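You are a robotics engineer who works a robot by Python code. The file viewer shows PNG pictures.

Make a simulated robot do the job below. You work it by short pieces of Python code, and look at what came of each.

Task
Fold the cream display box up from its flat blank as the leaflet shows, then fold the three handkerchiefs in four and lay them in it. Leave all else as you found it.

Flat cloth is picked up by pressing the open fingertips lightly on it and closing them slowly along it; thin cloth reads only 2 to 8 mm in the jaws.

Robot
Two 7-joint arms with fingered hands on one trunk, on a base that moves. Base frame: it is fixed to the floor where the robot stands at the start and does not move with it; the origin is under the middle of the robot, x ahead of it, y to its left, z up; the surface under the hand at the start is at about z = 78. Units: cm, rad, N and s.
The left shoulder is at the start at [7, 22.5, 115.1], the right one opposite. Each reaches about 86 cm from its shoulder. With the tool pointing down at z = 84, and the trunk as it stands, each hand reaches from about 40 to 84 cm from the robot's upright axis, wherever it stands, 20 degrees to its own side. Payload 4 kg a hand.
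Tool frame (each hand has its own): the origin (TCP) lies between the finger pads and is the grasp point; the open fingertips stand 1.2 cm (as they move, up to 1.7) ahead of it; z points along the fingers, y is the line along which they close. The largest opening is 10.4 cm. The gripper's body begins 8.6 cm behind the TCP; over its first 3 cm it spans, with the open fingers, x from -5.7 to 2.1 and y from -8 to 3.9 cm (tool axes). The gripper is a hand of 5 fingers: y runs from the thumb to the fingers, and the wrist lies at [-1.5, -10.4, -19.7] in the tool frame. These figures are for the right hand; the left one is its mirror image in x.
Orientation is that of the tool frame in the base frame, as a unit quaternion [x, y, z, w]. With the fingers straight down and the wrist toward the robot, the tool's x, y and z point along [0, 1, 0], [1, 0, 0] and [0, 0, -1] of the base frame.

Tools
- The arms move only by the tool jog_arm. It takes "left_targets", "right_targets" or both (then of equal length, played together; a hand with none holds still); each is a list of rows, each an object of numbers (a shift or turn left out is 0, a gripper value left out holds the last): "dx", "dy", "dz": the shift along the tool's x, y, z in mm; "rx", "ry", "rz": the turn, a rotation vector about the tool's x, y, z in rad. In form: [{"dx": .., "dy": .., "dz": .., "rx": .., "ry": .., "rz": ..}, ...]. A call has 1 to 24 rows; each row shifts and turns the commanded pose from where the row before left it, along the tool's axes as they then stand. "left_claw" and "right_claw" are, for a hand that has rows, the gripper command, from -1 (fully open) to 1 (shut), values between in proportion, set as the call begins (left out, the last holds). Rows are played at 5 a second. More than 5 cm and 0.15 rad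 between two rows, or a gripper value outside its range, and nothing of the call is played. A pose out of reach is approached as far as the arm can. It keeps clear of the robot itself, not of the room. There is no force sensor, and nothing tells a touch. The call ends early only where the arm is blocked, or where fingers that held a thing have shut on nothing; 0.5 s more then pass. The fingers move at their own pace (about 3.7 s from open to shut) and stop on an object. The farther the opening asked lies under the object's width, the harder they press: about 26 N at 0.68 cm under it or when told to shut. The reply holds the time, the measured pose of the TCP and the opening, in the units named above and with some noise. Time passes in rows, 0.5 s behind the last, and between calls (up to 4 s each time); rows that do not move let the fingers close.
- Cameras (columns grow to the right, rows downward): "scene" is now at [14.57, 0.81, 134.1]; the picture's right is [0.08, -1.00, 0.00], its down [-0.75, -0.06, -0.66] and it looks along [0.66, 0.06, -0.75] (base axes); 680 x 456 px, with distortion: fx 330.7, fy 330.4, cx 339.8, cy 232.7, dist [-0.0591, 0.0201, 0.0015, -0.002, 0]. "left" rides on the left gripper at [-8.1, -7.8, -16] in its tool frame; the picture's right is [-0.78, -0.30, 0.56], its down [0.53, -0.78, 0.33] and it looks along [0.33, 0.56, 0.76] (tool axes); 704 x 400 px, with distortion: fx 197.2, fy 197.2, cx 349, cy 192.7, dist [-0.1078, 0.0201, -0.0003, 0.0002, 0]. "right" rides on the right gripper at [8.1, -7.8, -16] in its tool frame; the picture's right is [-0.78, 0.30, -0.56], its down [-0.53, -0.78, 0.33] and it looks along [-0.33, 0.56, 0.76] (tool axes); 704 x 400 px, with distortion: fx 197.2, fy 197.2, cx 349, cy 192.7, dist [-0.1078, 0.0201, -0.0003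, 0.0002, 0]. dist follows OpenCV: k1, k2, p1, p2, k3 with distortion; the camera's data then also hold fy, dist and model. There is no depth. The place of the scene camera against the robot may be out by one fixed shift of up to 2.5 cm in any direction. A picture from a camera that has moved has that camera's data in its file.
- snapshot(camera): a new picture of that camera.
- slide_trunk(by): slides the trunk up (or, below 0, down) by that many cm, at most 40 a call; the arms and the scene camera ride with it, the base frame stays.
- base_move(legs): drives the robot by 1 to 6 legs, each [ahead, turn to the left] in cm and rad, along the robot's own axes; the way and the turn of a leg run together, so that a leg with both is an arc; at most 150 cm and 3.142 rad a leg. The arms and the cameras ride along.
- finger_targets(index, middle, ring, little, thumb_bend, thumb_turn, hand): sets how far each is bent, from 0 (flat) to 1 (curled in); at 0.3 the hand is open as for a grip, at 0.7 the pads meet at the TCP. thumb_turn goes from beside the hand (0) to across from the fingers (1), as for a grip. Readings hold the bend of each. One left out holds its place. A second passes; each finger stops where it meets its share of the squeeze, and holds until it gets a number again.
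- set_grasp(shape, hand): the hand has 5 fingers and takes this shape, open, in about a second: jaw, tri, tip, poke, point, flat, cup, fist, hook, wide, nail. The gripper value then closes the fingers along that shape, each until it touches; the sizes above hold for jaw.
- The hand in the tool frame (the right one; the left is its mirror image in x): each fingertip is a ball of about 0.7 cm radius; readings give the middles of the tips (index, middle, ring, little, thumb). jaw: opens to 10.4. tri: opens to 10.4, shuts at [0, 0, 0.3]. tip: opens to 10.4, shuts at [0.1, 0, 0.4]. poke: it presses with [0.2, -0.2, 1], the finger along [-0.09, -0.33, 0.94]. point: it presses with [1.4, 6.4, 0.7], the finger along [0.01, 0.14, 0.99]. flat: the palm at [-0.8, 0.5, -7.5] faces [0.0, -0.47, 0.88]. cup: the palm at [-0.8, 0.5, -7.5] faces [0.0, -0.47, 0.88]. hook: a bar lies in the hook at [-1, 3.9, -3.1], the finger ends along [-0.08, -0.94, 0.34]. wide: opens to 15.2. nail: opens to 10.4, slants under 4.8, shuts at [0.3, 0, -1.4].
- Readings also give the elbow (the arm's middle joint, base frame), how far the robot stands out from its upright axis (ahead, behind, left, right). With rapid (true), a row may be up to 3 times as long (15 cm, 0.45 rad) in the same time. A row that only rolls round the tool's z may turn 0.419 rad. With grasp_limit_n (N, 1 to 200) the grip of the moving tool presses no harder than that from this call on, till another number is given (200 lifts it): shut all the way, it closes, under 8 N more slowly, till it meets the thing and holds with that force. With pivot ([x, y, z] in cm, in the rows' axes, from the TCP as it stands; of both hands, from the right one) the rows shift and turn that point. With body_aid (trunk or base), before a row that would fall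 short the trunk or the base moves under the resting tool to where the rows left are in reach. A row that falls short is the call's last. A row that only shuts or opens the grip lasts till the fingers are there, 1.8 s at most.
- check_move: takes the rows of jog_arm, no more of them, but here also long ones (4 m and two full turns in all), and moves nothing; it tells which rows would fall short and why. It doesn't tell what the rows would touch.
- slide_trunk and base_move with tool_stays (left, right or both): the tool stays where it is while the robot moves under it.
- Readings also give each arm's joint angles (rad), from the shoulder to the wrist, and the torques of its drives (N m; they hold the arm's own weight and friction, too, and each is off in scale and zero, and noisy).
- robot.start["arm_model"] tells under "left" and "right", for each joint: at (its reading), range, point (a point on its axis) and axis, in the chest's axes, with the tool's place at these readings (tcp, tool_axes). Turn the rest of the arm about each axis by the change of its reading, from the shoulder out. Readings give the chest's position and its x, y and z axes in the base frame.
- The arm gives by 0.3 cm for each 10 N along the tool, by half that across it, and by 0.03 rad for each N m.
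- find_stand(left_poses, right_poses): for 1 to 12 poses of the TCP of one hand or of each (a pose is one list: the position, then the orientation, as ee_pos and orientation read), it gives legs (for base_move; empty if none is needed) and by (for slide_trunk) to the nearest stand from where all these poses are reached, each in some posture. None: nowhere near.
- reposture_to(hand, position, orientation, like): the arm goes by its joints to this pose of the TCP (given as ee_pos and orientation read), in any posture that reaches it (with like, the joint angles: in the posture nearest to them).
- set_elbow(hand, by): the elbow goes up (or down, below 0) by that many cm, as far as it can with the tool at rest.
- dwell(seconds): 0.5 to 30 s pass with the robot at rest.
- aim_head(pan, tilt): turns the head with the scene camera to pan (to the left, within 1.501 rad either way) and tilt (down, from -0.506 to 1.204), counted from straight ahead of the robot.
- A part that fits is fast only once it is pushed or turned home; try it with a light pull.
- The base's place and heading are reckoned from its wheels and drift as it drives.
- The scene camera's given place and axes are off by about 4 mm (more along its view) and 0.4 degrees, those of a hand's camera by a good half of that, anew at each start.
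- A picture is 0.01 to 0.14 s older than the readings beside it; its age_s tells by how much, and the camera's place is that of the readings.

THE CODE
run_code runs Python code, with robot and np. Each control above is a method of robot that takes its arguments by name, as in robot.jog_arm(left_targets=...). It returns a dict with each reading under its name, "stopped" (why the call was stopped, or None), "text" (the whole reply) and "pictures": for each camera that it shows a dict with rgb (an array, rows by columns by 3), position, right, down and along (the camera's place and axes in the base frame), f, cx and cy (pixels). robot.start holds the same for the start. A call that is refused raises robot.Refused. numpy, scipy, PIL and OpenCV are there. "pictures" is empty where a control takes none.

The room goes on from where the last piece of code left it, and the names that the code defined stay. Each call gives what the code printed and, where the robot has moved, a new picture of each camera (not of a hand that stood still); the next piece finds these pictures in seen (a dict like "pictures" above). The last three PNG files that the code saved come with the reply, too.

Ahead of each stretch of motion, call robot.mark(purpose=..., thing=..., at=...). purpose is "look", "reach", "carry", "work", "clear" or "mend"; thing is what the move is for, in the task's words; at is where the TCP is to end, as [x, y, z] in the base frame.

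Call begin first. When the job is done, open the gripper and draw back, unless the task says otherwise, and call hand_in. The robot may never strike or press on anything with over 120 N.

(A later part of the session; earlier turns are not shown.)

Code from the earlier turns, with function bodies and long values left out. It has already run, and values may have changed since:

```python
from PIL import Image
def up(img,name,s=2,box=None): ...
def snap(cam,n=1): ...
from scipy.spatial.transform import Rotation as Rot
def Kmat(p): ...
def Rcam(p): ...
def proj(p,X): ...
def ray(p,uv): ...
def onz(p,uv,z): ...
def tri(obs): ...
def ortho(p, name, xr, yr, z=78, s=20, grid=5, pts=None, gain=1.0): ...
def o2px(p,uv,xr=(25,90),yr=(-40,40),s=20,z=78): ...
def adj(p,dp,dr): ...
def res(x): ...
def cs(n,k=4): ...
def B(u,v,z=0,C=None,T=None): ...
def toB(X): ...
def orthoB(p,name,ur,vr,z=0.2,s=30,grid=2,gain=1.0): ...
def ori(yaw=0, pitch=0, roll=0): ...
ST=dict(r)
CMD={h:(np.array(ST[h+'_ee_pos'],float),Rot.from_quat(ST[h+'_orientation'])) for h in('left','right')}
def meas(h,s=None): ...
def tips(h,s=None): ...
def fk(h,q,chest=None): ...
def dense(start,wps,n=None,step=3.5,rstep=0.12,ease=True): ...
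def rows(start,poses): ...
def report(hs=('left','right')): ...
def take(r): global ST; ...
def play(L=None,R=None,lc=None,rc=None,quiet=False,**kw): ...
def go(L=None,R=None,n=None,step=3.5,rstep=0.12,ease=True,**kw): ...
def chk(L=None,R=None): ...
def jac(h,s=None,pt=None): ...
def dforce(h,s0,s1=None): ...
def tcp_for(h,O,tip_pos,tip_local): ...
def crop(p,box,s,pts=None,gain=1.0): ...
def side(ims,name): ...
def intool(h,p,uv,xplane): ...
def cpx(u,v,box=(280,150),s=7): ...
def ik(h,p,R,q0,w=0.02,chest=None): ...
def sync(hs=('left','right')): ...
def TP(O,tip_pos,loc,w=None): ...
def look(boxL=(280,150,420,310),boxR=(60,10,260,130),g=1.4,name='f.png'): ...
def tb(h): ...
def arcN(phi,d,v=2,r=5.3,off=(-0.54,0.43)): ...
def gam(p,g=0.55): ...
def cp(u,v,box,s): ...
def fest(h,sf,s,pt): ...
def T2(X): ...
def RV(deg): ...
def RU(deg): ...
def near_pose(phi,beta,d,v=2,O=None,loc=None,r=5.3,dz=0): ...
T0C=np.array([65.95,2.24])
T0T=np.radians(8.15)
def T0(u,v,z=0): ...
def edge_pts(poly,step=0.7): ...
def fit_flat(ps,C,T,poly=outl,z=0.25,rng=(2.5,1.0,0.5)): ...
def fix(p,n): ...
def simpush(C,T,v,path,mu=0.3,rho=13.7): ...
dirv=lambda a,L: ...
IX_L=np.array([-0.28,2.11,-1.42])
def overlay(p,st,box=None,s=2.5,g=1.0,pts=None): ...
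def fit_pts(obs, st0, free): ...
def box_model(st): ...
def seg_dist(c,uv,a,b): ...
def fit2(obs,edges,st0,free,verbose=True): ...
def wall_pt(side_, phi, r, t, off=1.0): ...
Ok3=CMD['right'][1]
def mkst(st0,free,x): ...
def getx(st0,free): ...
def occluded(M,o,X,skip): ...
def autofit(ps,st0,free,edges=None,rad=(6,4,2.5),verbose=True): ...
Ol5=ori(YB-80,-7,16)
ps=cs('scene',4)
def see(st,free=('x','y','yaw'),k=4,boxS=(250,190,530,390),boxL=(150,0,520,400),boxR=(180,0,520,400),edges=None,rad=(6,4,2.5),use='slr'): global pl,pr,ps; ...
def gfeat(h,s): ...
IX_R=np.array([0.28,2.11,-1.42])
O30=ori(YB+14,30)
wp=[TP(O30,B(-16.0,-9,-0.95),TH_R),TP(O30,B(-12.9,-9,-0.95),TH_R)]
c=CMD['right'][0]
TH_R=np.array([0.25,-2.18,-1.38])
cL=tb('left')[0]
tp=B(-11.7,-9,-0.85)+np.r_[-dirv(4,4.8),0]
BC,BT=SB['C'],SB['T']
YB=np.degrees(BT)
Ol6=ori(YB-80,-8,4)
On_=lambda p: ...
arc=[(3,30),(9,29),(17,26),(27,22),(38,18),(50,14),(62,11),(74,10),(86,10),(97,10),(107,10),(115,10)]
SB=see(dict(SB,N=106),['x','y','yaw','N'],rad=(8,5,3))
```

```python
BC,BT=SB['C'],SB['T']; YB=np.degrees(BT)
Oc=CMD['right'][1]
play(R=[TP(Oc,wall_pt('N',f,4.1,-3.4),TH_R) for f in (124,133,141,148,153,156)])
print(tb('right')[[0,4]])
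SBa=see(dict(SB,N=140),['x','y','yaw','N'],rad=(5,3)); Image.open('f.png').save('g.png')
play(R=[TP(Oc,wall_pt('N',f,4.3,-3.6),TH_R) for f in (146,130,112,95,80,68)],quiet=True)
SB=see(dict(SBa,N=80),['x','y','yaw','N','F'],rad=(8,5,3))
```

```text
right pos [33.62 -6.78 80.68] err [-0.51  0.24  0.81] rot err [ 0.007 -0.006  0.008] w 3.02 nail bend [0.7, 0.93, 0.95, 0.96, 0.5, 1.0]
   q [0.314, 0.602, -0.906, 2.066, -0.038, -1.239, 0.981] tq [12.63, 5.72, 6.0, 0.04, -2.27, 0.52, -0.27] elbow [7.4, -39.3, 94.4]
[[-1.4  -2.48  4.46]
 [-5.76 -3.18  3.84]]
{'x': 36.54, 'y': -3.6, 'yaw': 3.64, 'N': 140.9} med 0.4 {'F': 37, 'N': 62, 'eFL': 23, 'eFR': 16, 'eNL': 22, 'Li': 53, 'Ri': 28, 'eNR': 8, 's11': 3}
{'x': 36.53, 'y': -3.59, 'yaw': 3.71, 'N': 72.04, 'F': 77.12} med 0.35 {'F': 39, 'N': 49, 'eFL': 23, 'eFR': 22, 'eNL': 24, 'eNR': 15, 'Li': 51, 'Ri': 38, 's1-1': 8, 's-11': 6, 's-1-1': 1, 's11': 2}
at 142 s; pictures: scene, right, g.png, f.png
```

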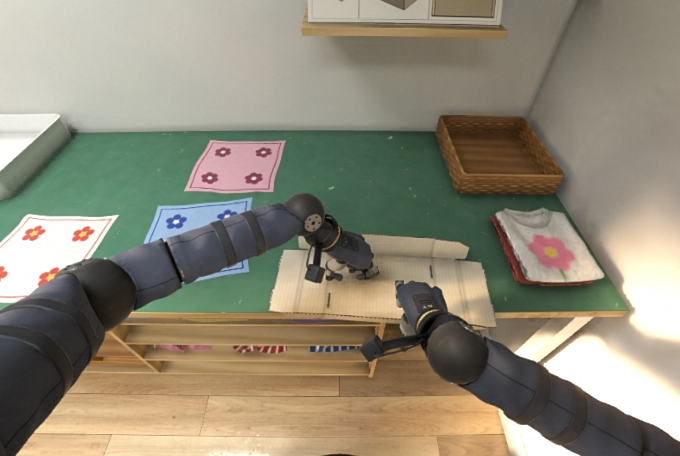

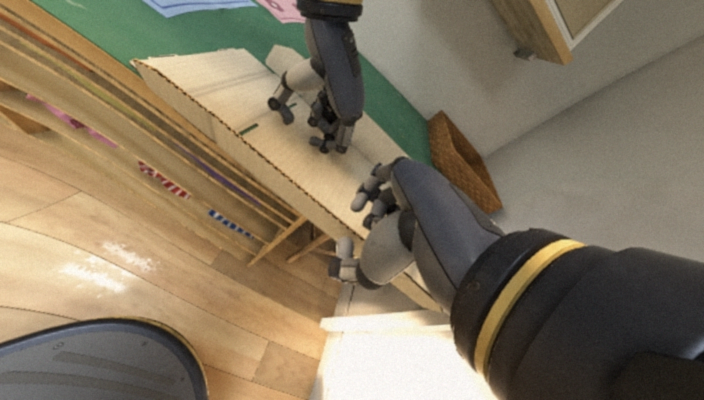

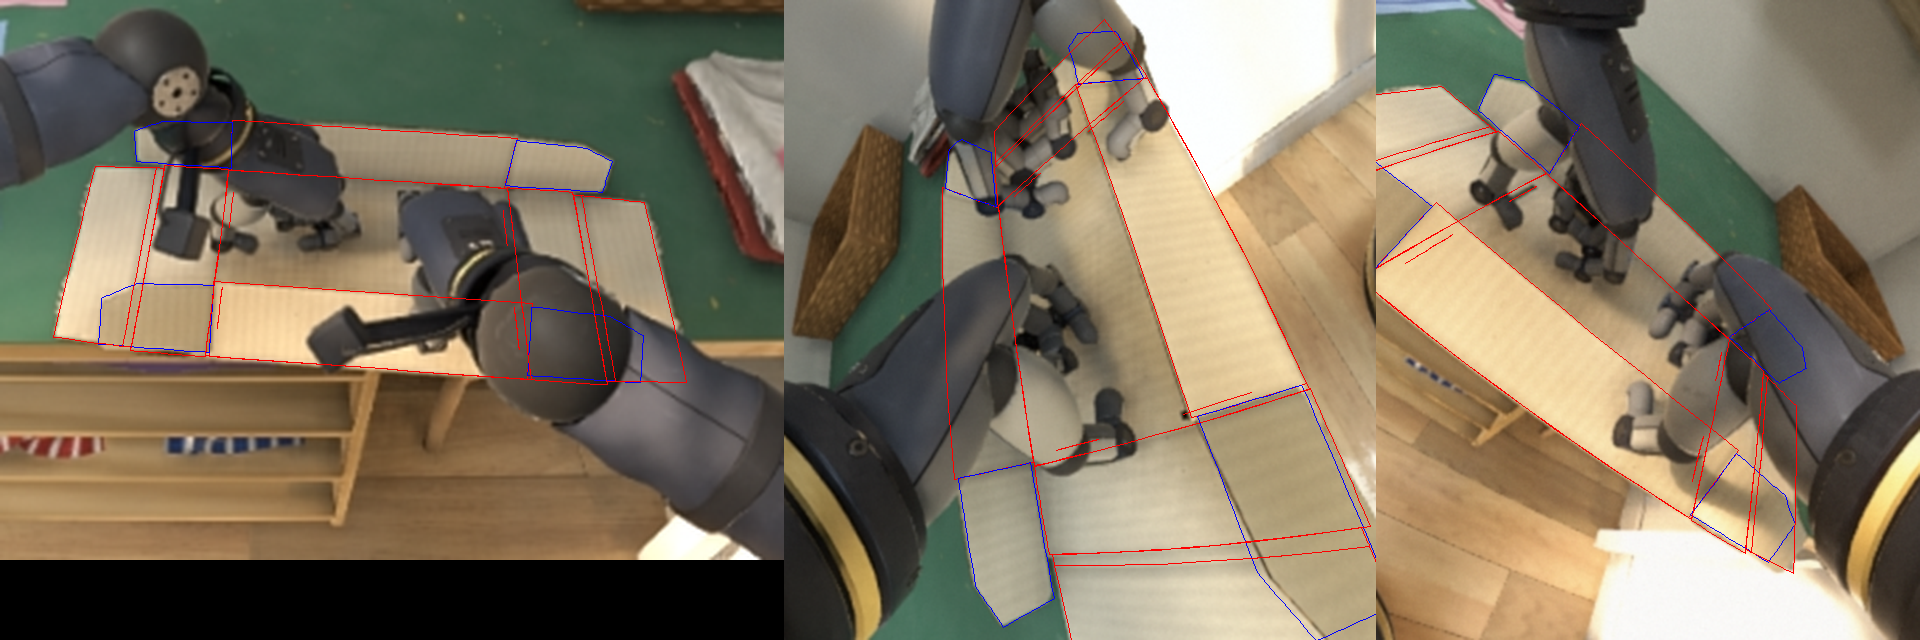

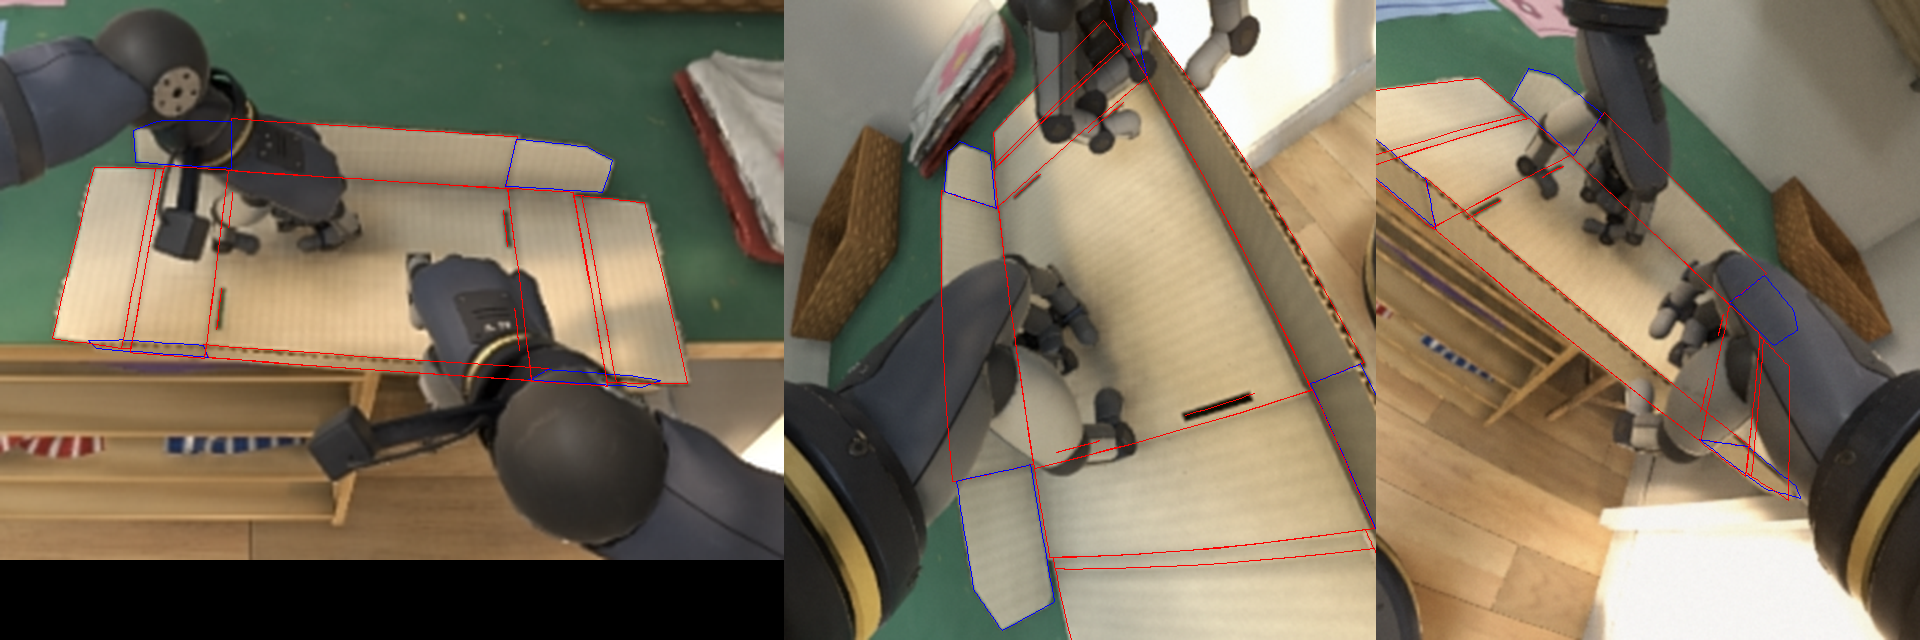

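```python
report(['right']); print(tb('right')[4])
play(R=[TP(Oc,wall_pt('N',f,4.1,-3.4),TH_R) for f in (82,98,114,129,141,149,153)])
e0=meas('right')[0]-CMD['right'][0]
take(robot.dwell(seconds=5)); report(['right'])
play(R=[TP(Oc,wall_pt('N',f,4.3,-3.6),TH_R) for f in (146,130,112,95,80,66)])
SB=see(dict(SB,N=80),['x','y','yaw','N','F'],rad=(8,5,3))
```

```text
right pos [28.27 -7.62 80.97] err [-0.01 -0.01  0.07] rot err [ 0.    -0.005  0.002] w 2.89 nail bend [0.7, 0.93, 0.95, 0.96, 0.5, 1.0]
   q [0.192, 0.642, -0.927, 2.224, -0.152, -1.314, 1.026] tq [10.07, 3.9, 3.3, 5.25, -0.86, 0.48, -0.2] elbow [4.2, -40.9, 94.1]
[-11.03  -3.64   4.1 ]
right pos [33.45 -7.02 80.46] err [-0.54  0.01  0.42] rot err [-0.    -0.002  0.003] w 3.1 nail bend [0.7, 0.93, 0.95, 0.96, 0.5, 1.0]
   q [0.307, 0.602, -0.902, 2.068, -0.042, -1.244, 0.979] tq [14.49, 4.5, 6.29, 1.78, -2.13, 1.29, -0.14] elbow [7.2, -39.3, 94.3]
right pos [33.48 -6.98 80.5 ] err [-0.51  0.05  0.46] rot err [ 0.003 -0.002  0.003] w 3.08 nail bend [0.7, 0.93, 0.95, 0.96, 0.5, 1.0]
   q [0.307, 0.602, -0.902, 2.07, -0.04, -1.244, 0.979] tq [14.22, 5.77, 6.56, 1.09, -2.34, 1.11, -0.14] elbow [7.3, -39.3, 94.3]
right pos [28.21 -7.67 80.84] err [ 0.06 -0.06  0.03] rot err [ 0.    -0.005  0.002] w 2.89 nail bend [0.7, 0.93, 0.95, 0.96, 0.5, 1.0]
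   q [0.201, 0.651, -0.939, 2.224, -0.152, -1.312, 1.038] tq [8.38, 5.19, 3.16, 5.05, -0.92, 0.56, -0.14] elbow [4.4, -41.1, 94.2]
{'x': 36.46, 'y': -3.63, 'yaw': 3.78, 'N': 79.85, 'F': 76.0} med 0.41 {'F': 40, 'N': 46, 'eFL': 24, 'eFR': 22, 'eNL': 27, 'eNR': 13, 'Li': 53, 'Ri': 40, 's1-1': 7, 's-11': 6, 's-1-1': 1, 's11': 2}
at 151 s; pictures: scene, f.png
```

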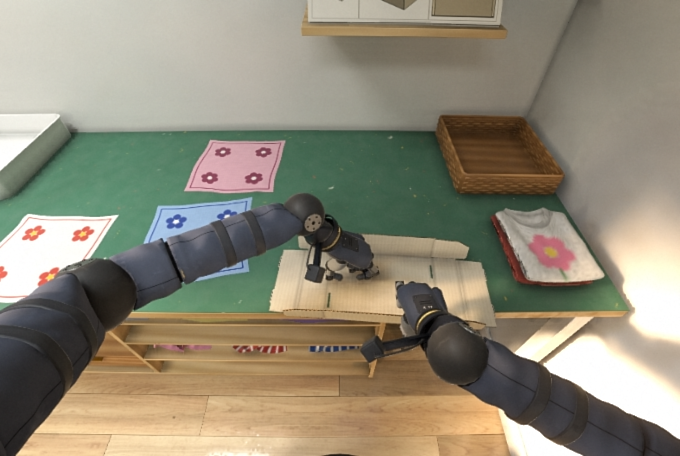

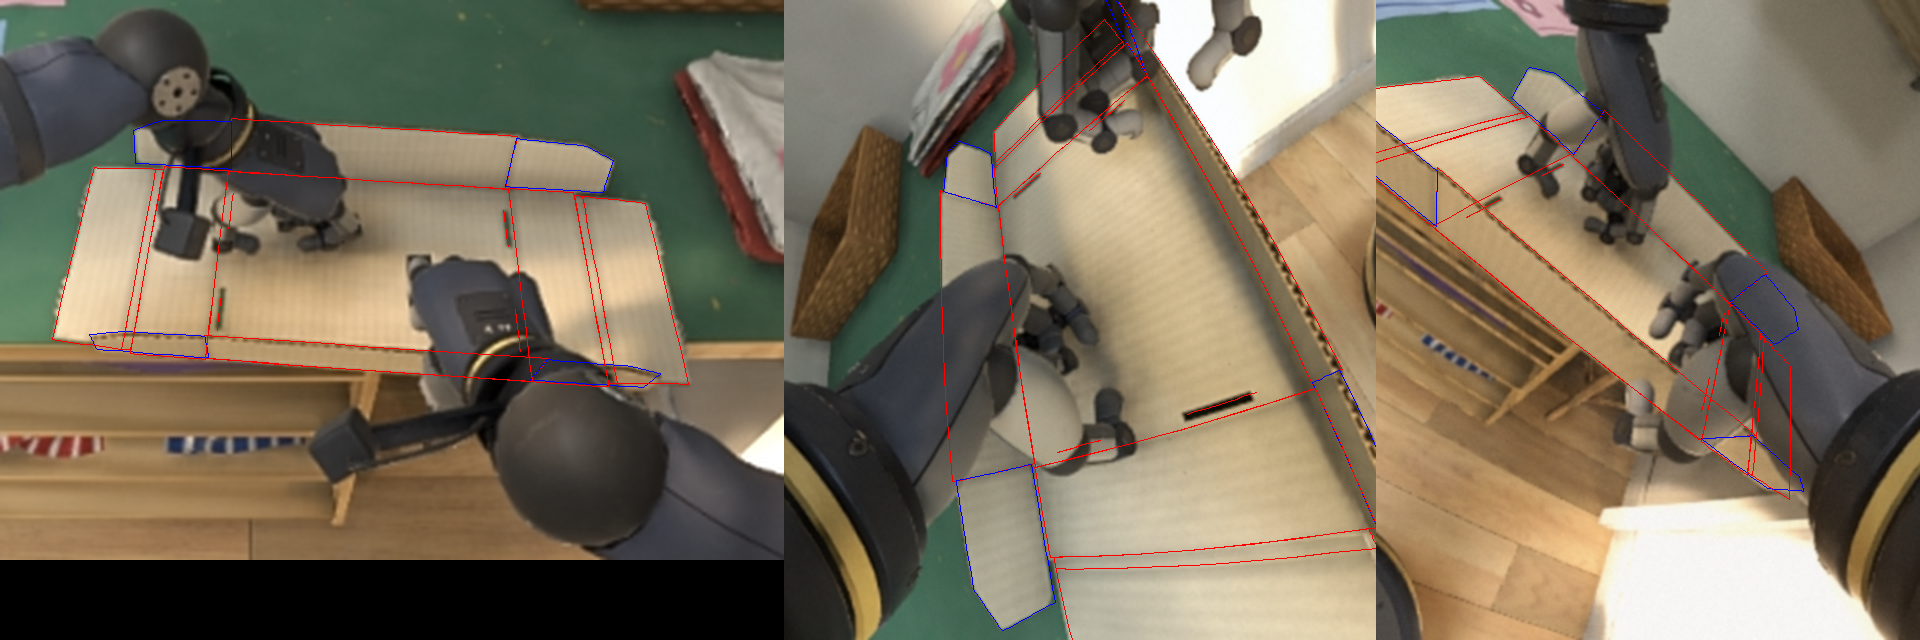

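```python
BC,BT=SB['C'],SB['T']; YB=np.degrees(BT)
def ear_pt(k,a,b,r=1.6,l=6.3,off=1.0):
    su=1 if k[0]=='F' else -1; sv=1 if k[1]=='L' else -1; a=np.radians(a); b=np.radians(b)
    er=np.array([su*np.cos(a),0,np.sin(a)]); nn=np.array([-su*np.sin(a),0,np.cos(a)]); ev=np.array([0,sv,0.])
    ee=ev*np.cos(b)+nn*np.sin(b); ne=-ev*np.sin(b)+nn*np.cos(b)
    return B(*(np.array([su*8.45,sv*11.25,0.27])+r*er+l*ee-off*ne))
THO=np.array([0,-5.95,0.2]); Oe=ori(YB+30,15)
p0=ear_pt('NR',79,-8,1.9)
robot.mark(purpose="reach",thing="near right ear",at=TP(Oe,p0,THO)[0].tolist())
print(chk(R=[TP(Oe,p0,THO),TP(Oe,ear_pt('NR',79,148),THO),TP(Oe,ear_pt('FR',76,-8),THO),TP(Oe,ear_pt('FR',76,148),THO)])['text'])
c=CMD['right'][0]
go(R=[(c+[0,-0.5,3.6],Oc),TP(Oe,B(-11.2,-12,6.5),THO),TP(Oe,B(-11.0,-17.4,4.5),THO,1.5),TP(Oe,p0,THO,2)],rc=-1,n=15)
print(ST['right_fingertips']); THO=np.array(ST['right_fingertips'][4])
robot.mark(purpose="work",thing="near right ear, fold in",at=TP(Oe,ear_pt('NR',79,140),THO)[0].tolist())
play(R=[TP(Oe,ear_pt('NR',81,b,1.8),THO) for b in (0,10,24,40,56,72,88,103,116,127,134,138)])
SBa=see(dict(SB,eNR=132),['N','eNR'],rad=(8,5,3))
```

```text
every row is in reach
right fingertips at the last pose, as now bent (base frame): [[47.8, -5.5, 84.5], [45.6, -8.3, 87.0], [46.1, -9.9, 87.7], [46.5, -10.9, 88.3], [44.2, -7.8, 83.4]]
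right pos [ 31.72 -18.53  81.45] err [ 0.01 -0.06 -0.06] rot err [ 0.003 -0.006  0.003] w 9.83 nail bend [0.3, 0.93, 0.95, 0.96, 0.34, 0.97]
   q [0.15, 1.169, -0.806, 2.143, 0.211, -0.541, 0.846] tq [8.36, 10.94, 5.57, 3.89, -0.65, 0.7, -0.19] elbow [2.8, -52.5, 106.8]
[[0.02, 5.81, 0.21], [-0.84, -0.39, -4.74], [-2.51, -0.79, -5.53], [-3.58, -0.88, -6.21], [0.03, -5.87, 0.22]]
right pos [37.9  -7.99 82.55] err [ 0.11  0.01 -0.01] rot err [ 0.003 -0.006  0.004] w 9.4 nail bend [0.3, 0.93, 0.95, 0.96, 0.38, 0.98]
   q [0.449, 0.799, -0.925, 1.986, 0.309, -0.805, 0.677] tq [12.74, 6.63, 5.09, 4.74, -0.41, 0.84, -0.14] elbow [9.9, -44.2, 99.4]
{'N': 81.62, 'eNR': 138.5} med 0.49 {'F': 23, 'N': 57, 'eFL': 16, 'eFR': 8, 'eNL': 23, 'eNR': 27, 'Li': 48, 'Ri': 39, 's1-1': 9, 's-11': 3, 's11': 3}
at 158 s; pictures: scene, right, f.png
```

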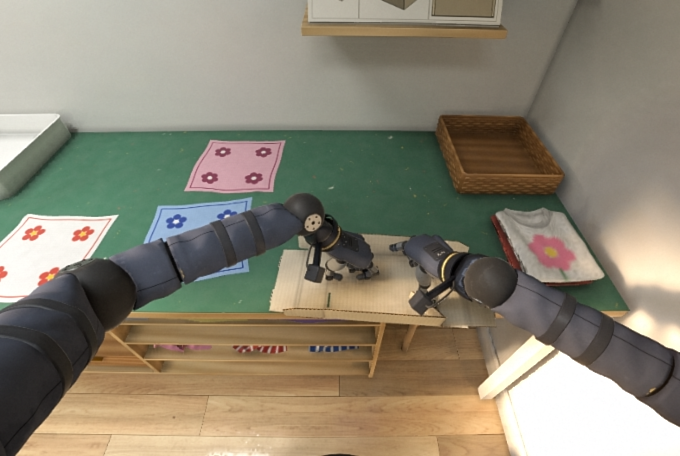

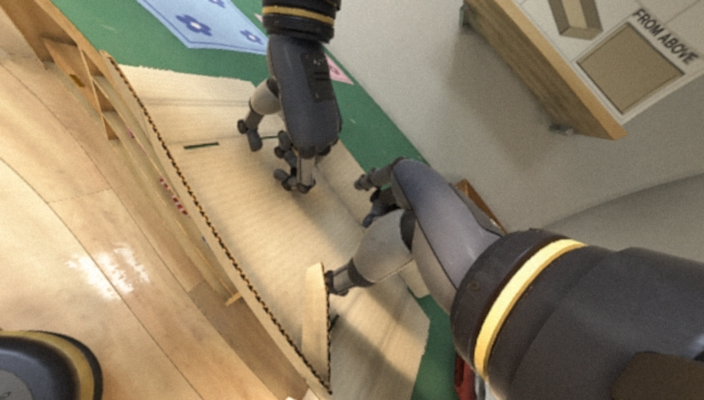

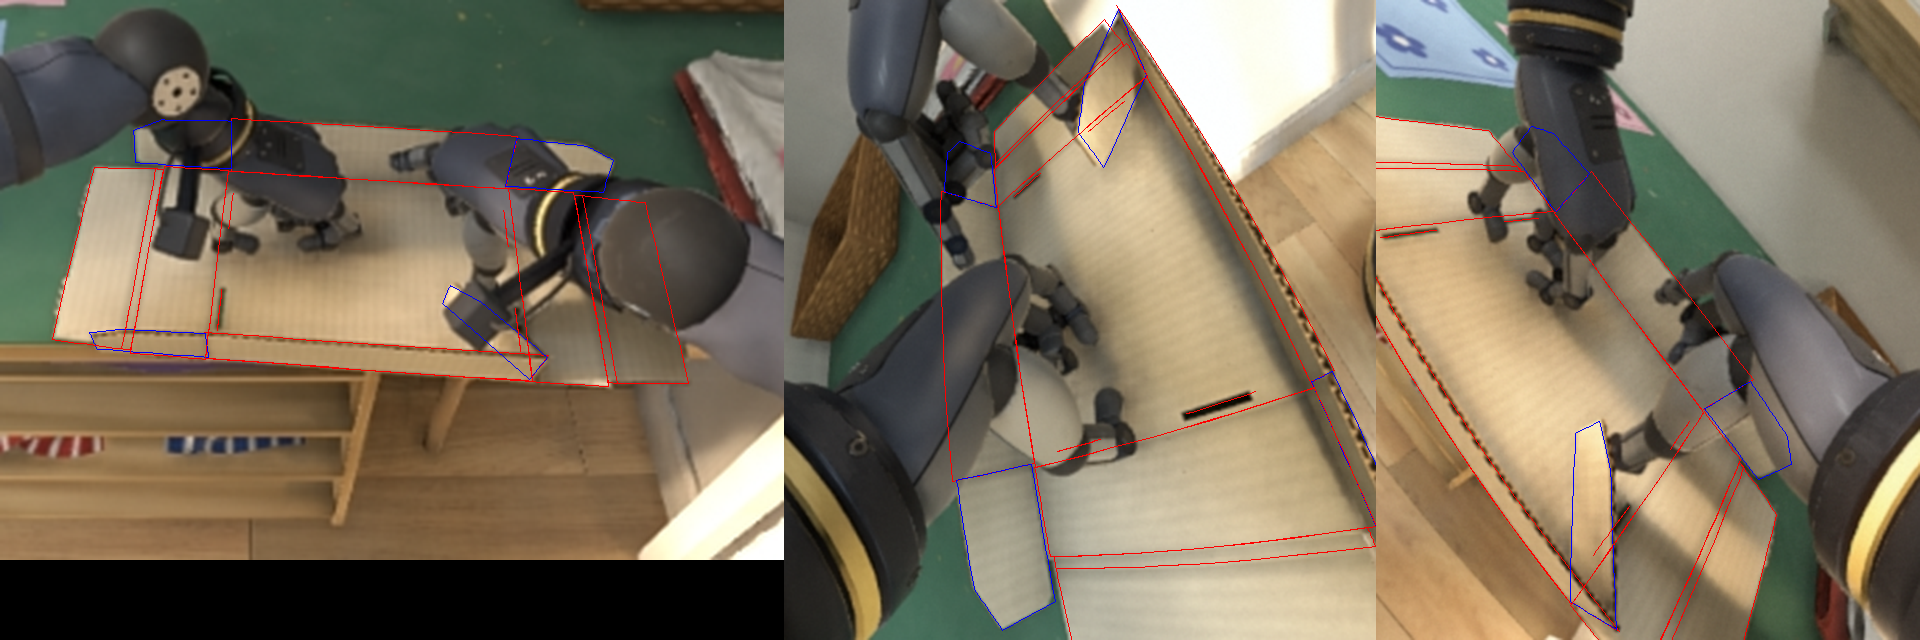

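```python
play(R=[TP(Oe,ear_pt('NR',81,b,1.8),THO) for b in (143,148,151)])
SBa=see(dict(SBa,eNR=146),['N','eNR'],rad=(8,5,3))
```

```text
right pos [36.8  -7.14 82.43] err [ 0.09 -0.08  0.04] rot err [ 0.001 -0.005  0.004] w 9.42 nail bend [0.3, 0.93, 0.95, 0.96, 0.38, 0.98]
   q [0.44, 0.787, -0.944, 2.011, 0.262, -0.831, 0.714] tq [12.31, 6.01, 5.5, 4.66, -0.67, 0.78, -0.08] elbow [9.7, -43.9, 99.1]
{'N': 79.68, 'eNR': 149.7} med 0.42 {'F': 24, 'N': 54, 'eFL': 16, 'eFR': 12, 'eNL': 23, 'eNR': 26, 'Li': 50, 'Ri': 36, 's1-1': 9, 's-11': 3, 's11': 3, 's-1-1': 1}
at 161 s; pictures: scene, right, f.png
```

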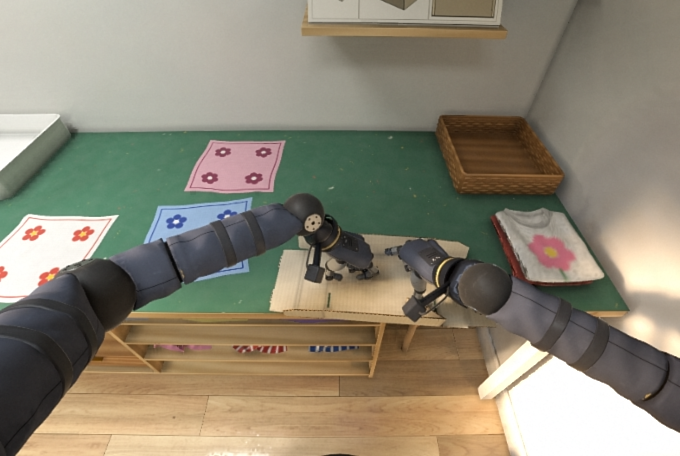

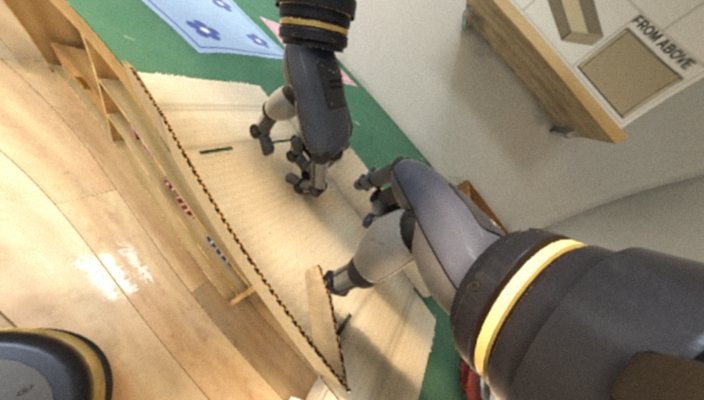

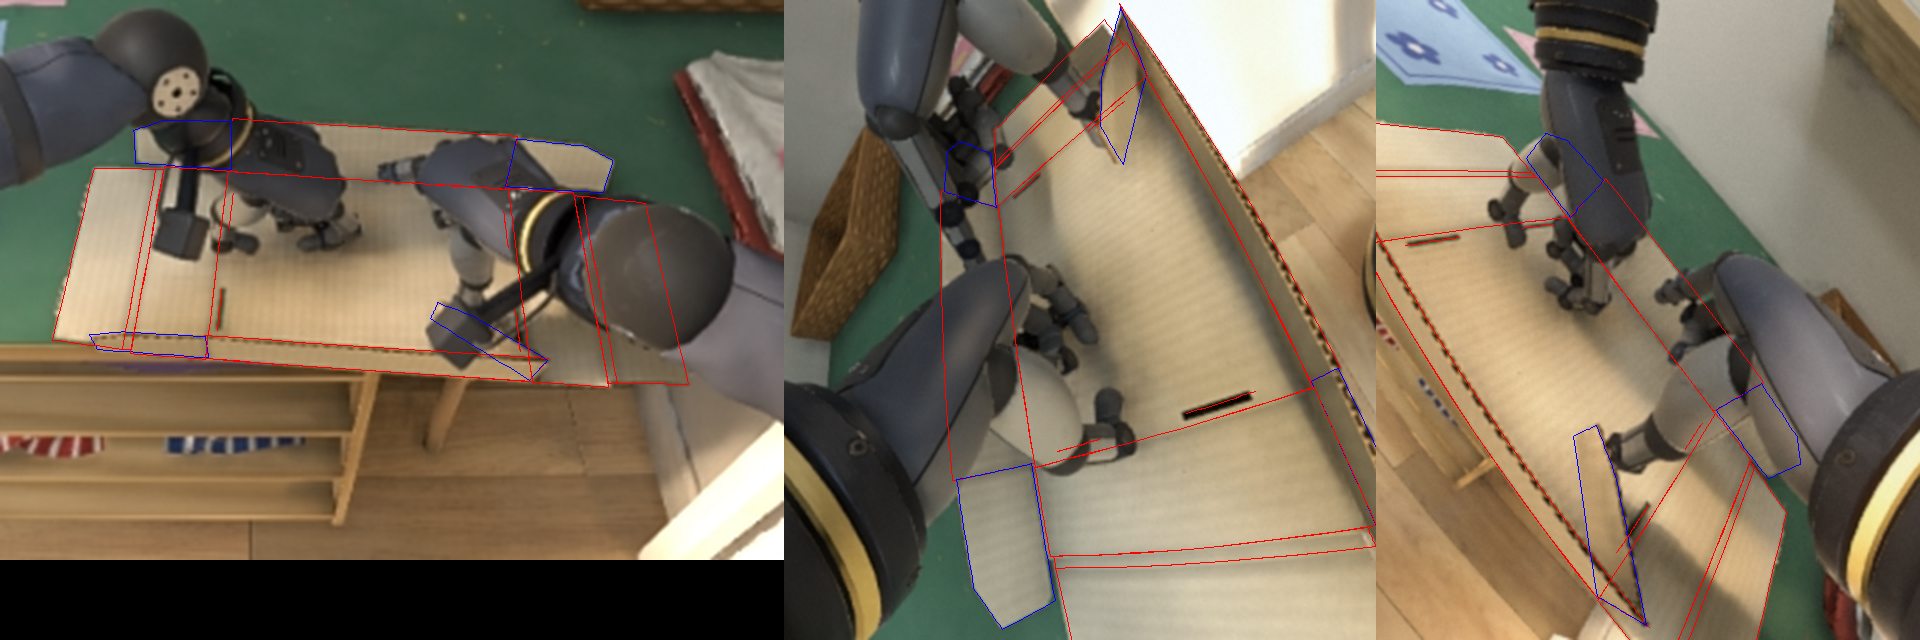

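```python
p1=ear_pt('FR',76,-8,1.9)
robot.mark(purpose="reach",thing="far right ear",at=TP(Oe,p1,THO)[0].tolist())
a=ear_pt('NR',81,125,1.8)
go(R=[TP(Oe,a+[0,0,1.2],THO),TP(Oe,B(-1.5,-9.5,7.6),THO),TP(Oe,B(9.5,-16.5,7.4),THO),TP(Oe,B(11.3,-17.5,5),THO,1.5),TP(Oe,p1,THO,2)])
SB=see(dict(SBa,eNR=85),['x','y','yaw','N','F','eNR'],rad=(8,5,3))
```

```text
right pos [ 53.06 -17.18  81.39] err [ 0.08 -0.04 -0.  ] rot err [ 0.002 -0.005  0.002] w 9.94 nail bend [0.3, 0.93, 0.95, 0.96, 0.33, 0.97]
   q [0.757, 0.796, -1.018, 1.391, 1.009, -0.489, 0.058] tq [17.52, 7.51, 6.41, 3.34, -0.09, 1.05, -0.19] elbow [15.7, -43.2, 103.8]
{'x': 36.54, 'y': -3.66, 'yaw': 3.73, 'N': 78.24, 'F': 75.7, 'eNR': 82.04} med 0.27 {'F': 54, 'N': 35, 'eFL': 18, 'eFR': 29, 'eNL': 12, 'eNR': 22, 'Li': 29, 'Ri': 45, 's1-1': 6, 's-11': 9, 's-1-1': 6}
at 164 s; pictures: scene, right, f.png
```

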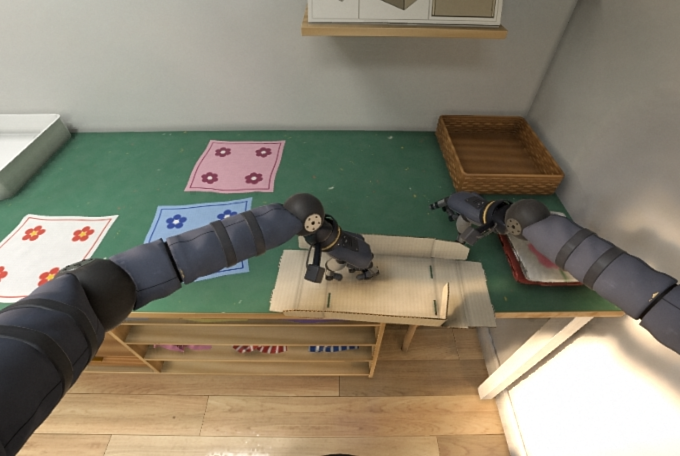

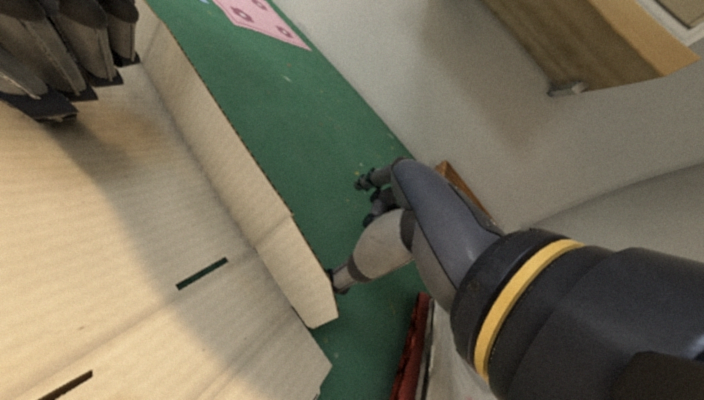

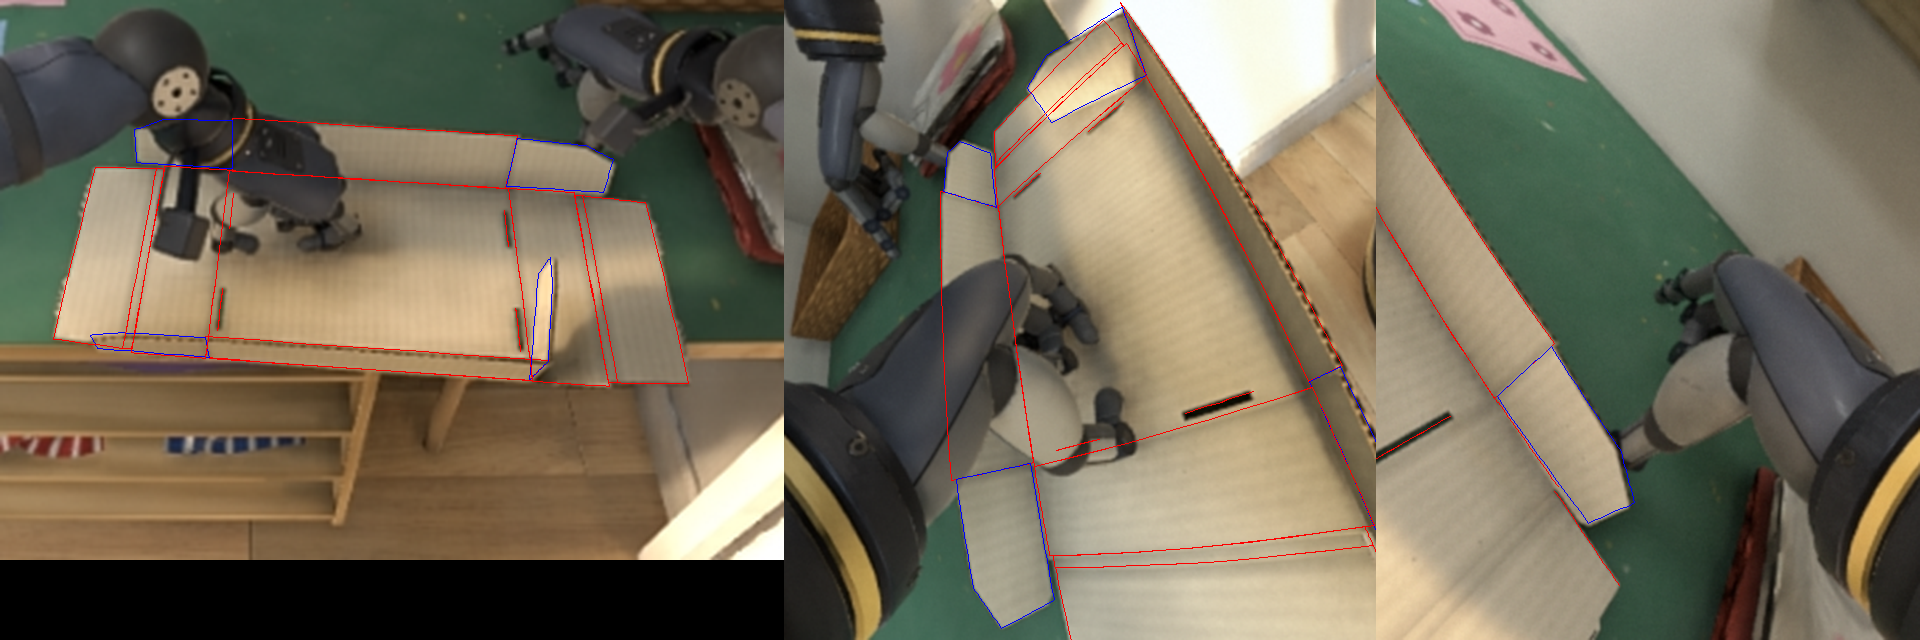

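```python
robot.mark(purpose="work",thing="far right ear, fold in",at=TP(Oe,ear_pt('FR',78,152),THO)[0].tolist())
seq=[TP(Oe,ear_pt('FR',78,b,1.8),THO) for b in (-2,10,24,40,56,72,88,104,119,132,143,151,156,157)]
play(R=seq+[seq[-1]]*9)
SBa=see(dict(SB,eFR=150),['F','eFR'],rad=(8,5,3))
```

```text
right pos [47.01 -6.03 82.51] err [-0.02 -0.03  0.04] rot err [ 0.002 -0.005  0.002] w 9.4 nail bend [0.3, 0.93, 0.95, 0.96, 0.38, 0.97]
   q [0.634, 0.635, -0.93, 1.653, 0.501, -0.74, 0.468] tq [17.0, 4.62, 6.37, 4.23, -0.44, 0.94, -0.14] elbow [14.9, -39.2, 99.2]
{'F': 73.91, 'eFR': 157.91} med 0.24 {'F': 26, 'N': 33, 'eFL': 16, 'eFR': 8, 'eNL': 12, 'eNR': 20, 'Li': 35, 'Ri': 31, 's1-1': 9, 's-11': 9, 's-1-1': 6}
at 169 s; pictures: scene, right, f.png
```

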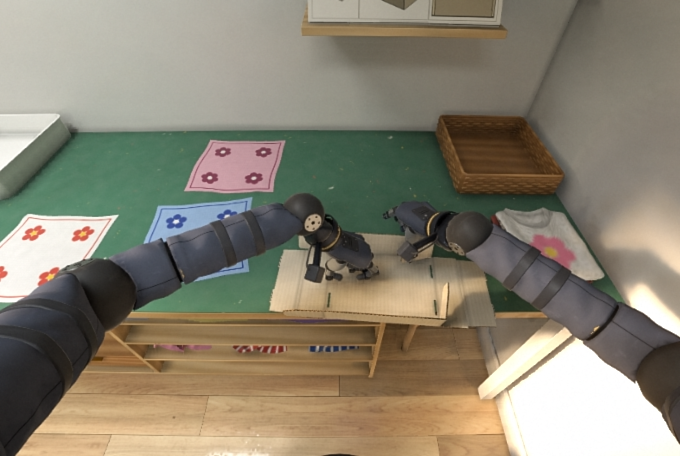

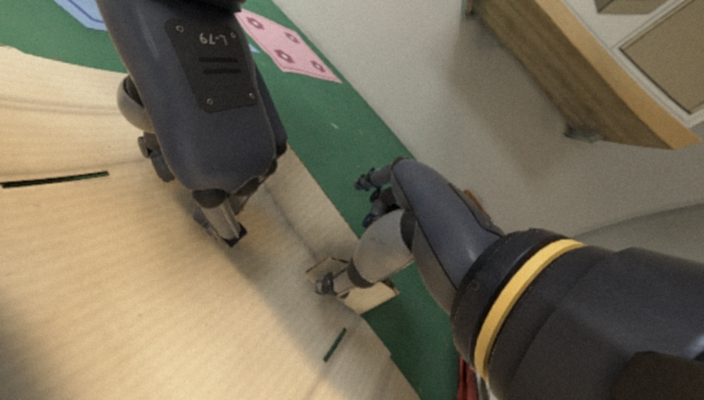

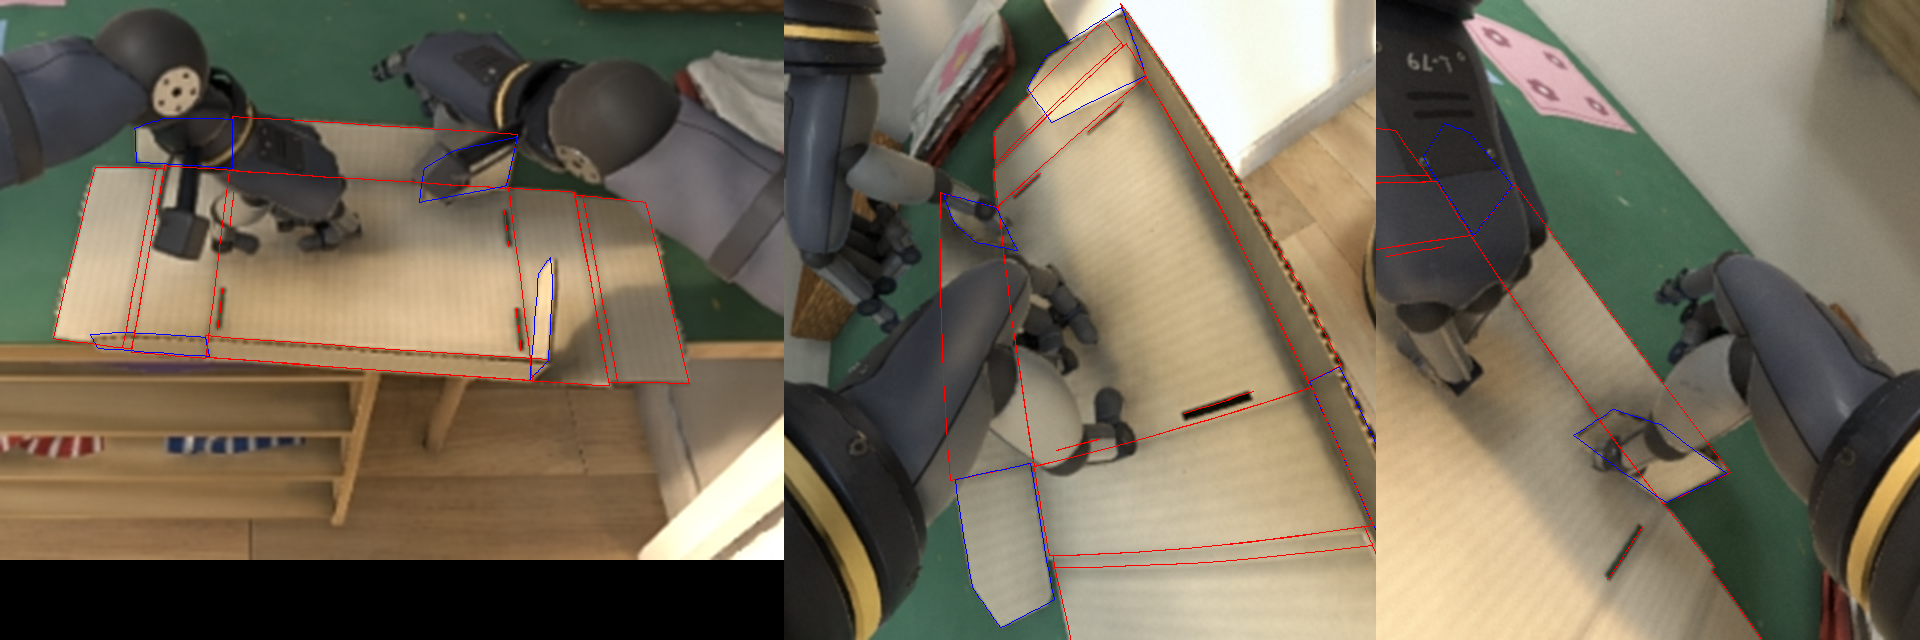

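```python
Oh_R=ori(YB+80,-8,-4); Ol7=ori(YB-98,-7,0)
a=ear_pt('FR',78,130,1.8)
robot.mark(purpose="carry",thing="box, 2 cm toward the table edge",at=TP(Ol7,B(-10,6.5,1.6),IX_L)[0].tolist())
go(R=[TP(Oe,a+[0,0,1.2],THO),TP(Oe,B(2.2,-9,7.6),THO),TP(ori(YB+55,5),B(0,-11,8.2),THO)],L=[TP(Ol6,B(1,5.2,1.6),IX_L),TP(Ol7,B(-6.8,6.5,1.6),IX_L)],n=11,quiet=True)
go(L=[TP(Ol7,B(-10.0,6.5,1.6),IX_L)],R=[TP(Oh_R,B(-1.0,-4,8.0),IX_R)],n=8,rc=0.45)
SB=see(dict(SB,C=BC+[-1.9,0],T=BT+0.04,eFR=86),['x','y','yaw','N','F','eNR','eFR'],rad=(10,6,4,2.5))
BC,BT=SB['C'],SB['T']; YB=np.degrees(BT)
print('table edge',toB(T0(-36.1,20)).round(2),toB(T0(-36.1,-20)).round(2),ST['right_fingertips'])
```

```text
left pos [26.55  4.36 78.44] err [ 0.05 -0.08 -0.01] rot err [-0.002  0.     0.002] w 2.94 nail bend [0.71, 0.93, 0.95, 0.96, 0.5, 1.0]
   q [0.906, 0.478, -1.374, 1.679, 1.312, -1.089, -0.71] tq [13.26, -0.24, 6.66, 4.37, 0.52, 0.48, 0.1] elbow [11.2, 37.8, 102.4]
right pos [ 35.91 -10.07  84.91] err [ 0.06 -0.07 -0.  ] rot err [ 0.005 -0.004 -0.   ] w 2.83 nail bend [0.71, 0.93, 0.95, 0.96, 0.5, 1.0]
   q [0.911, 0.819, -1.162, 1.805, 1.299, -1.086, -0.501] tq [15.97, 5.06, 6.95, 2.54, 0.01, 0.63, -0.18] elbow [17.6, -43.4, 106.7]
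{'x': 34.61, 'y': -3.35, 'yaw': 7.75, 'N': 74.02, 'F': 74.74, 'eNR': 81.74, 'eFR': 87.89} med 0.46 {'F': 27, 'N': 60, 'eFL': 20, 'eFR': 11, 'eNL': 26, 'eNR': 27, 'Li': 29, 'Ri': 51, 's1-1': 2, 's-11': 1, 's-1-1': 6, 's11': 6}
table edge [-4.43 21.06  0.  ] [ -4.15 -18.94   0.  ] [[0.18, 2.08, -1.37], [-0.84, -0.39, -4.74], [-2.51, -0.79, -5.53], [-3.74, -0.74, -6.09], [0.22, -2.14, -1.53]]
at 174 s; pictures: scene, right, left, f.png
```

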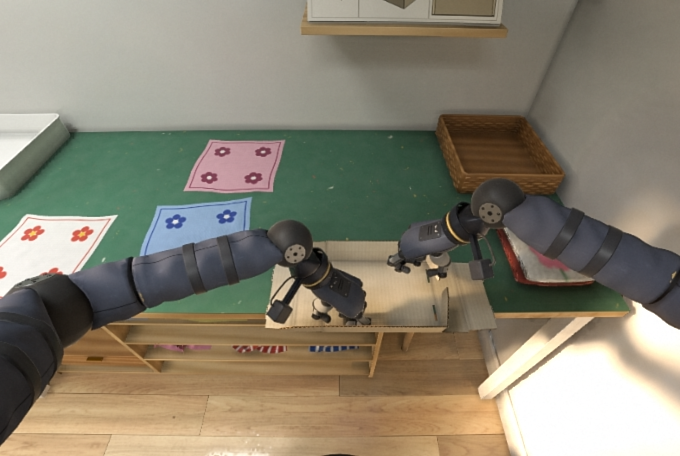

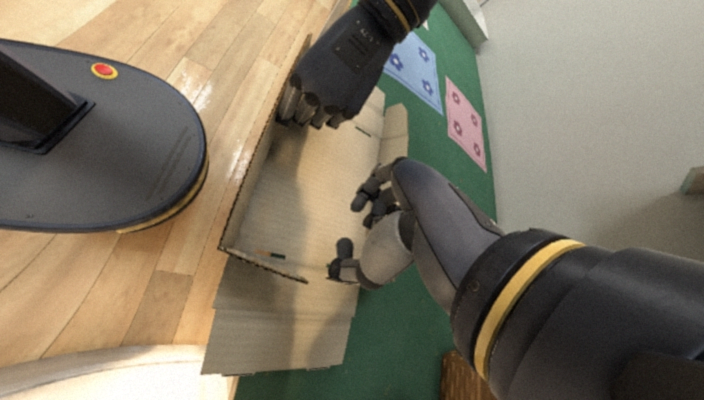

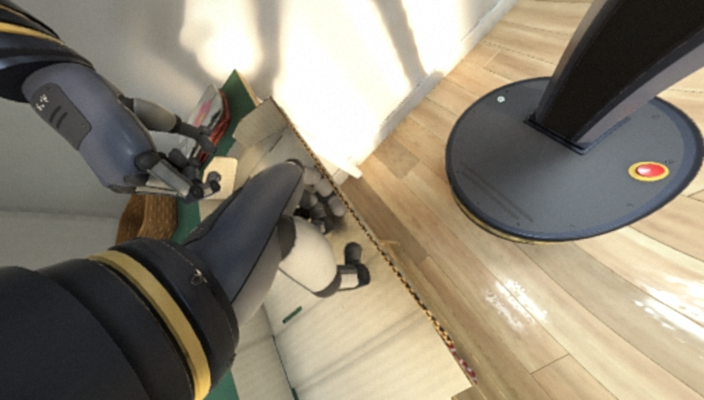

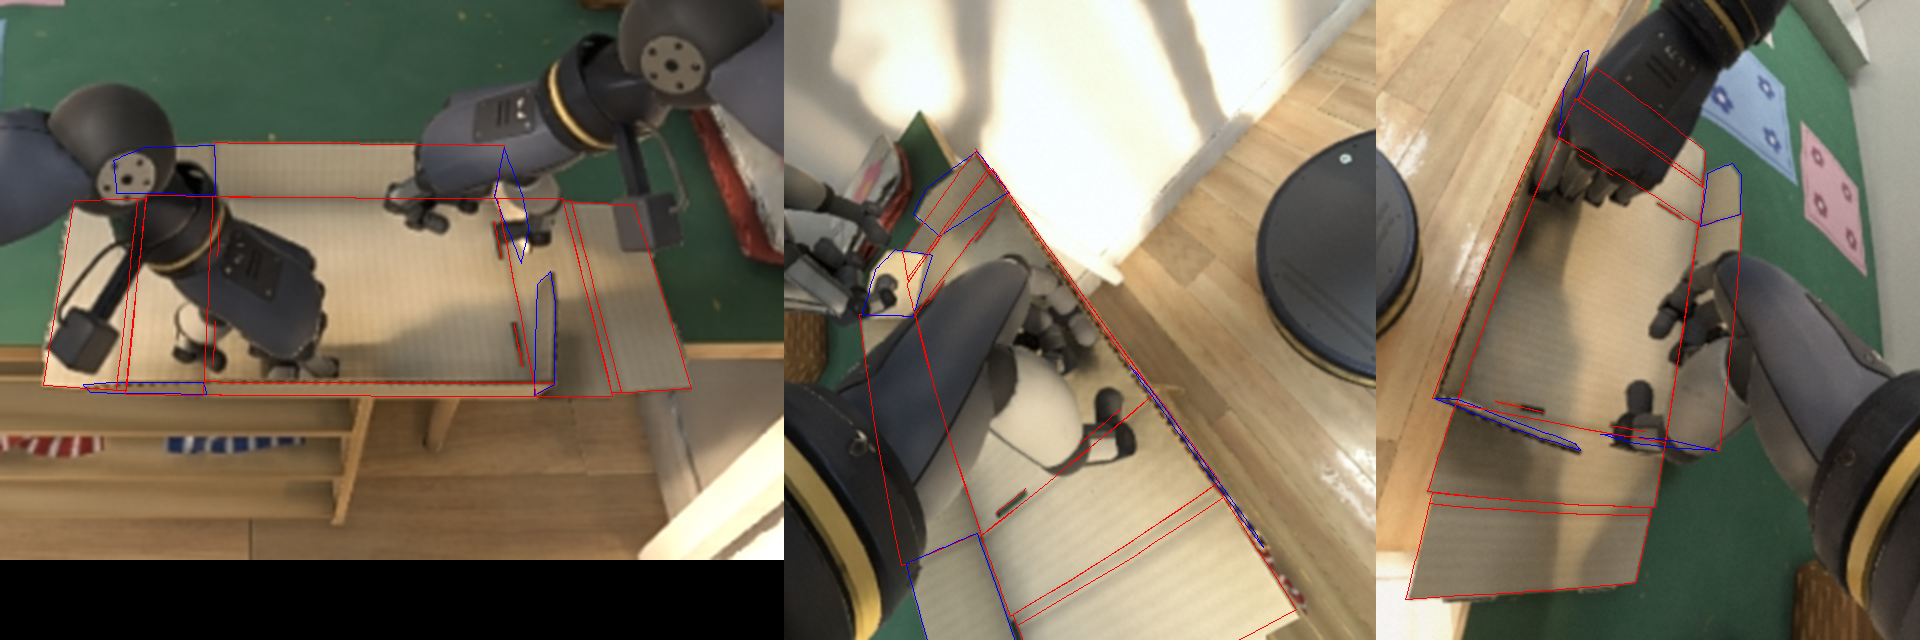

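```python
import inspect
SB=see(SB,('x','y','yaw'))
Image.fromarray(ps['rgb']).resize((1360,912),Image.LANCZOS).save('s.png')
report(); print(tb('left'));print(tb('right'))
```

```text
{'x': 34.61, 'y': -3.35, 'yaw': 7.75} med 0.47 {'F': 27, 'N': 62, 'eFL': 20, 'eFR': 14, 'eNL': 26, 'eNR': 27, 'Li': 30, 'Ri': 52, 's1-1': 2, 's-11': 1, 's-1-1': 7, 's11': 6}
left pos [26.55  4.36 78.44] err [ 0.05 -0.08 -0.01] rot err [-0.002  0.     0.002] w 2.94 nail bend [0.71, 0.93, 0.95, 0.96, 0.5, 1.0]
   q [0.906, 0.478, -1.374, 1.679, 1.312, -1.089, -0.71] tq [13.26, -0.24, 6.66, 4.37, 0.52, 0.48, 0.1] elbow [11.2, 37.8, 102.4]
right pos [ 35.91 -10.07  84.91] err [ 0.06 -0.07 -0.  ] rot err [ 0.005 -0.004 -0.   ] w 2.83 nail bend [0.71, 0.93, 0.95, 0.96, 0.5, 1.0]
   q [0.911, 0.819, -1.162, 1.805, 1.299, -1.086, -0.501] tq [15.97, 5.06, 6.95, 2.54, 0.01, 0.63, -0.18] elbow [17.6, -43.4, 106.7]
[[-7.57  6.53  1.54]
 [-6.18  8.35  5.21]
 [-4.48  8.14  6.1 ]
 [-3.49  8.09  6.68]
 [-6.71 10.77  2.21]]
[[ 0.65 -4.59  7.97]
 [ 0.92 -6.7  11.71]
 [ 2.41 -7.36 12.66]
 [ 3.59 -7.51 13.3 ]
 [-0.41 -8.61  8.69]]
at 174 s; pictures: f.png, s.png
```

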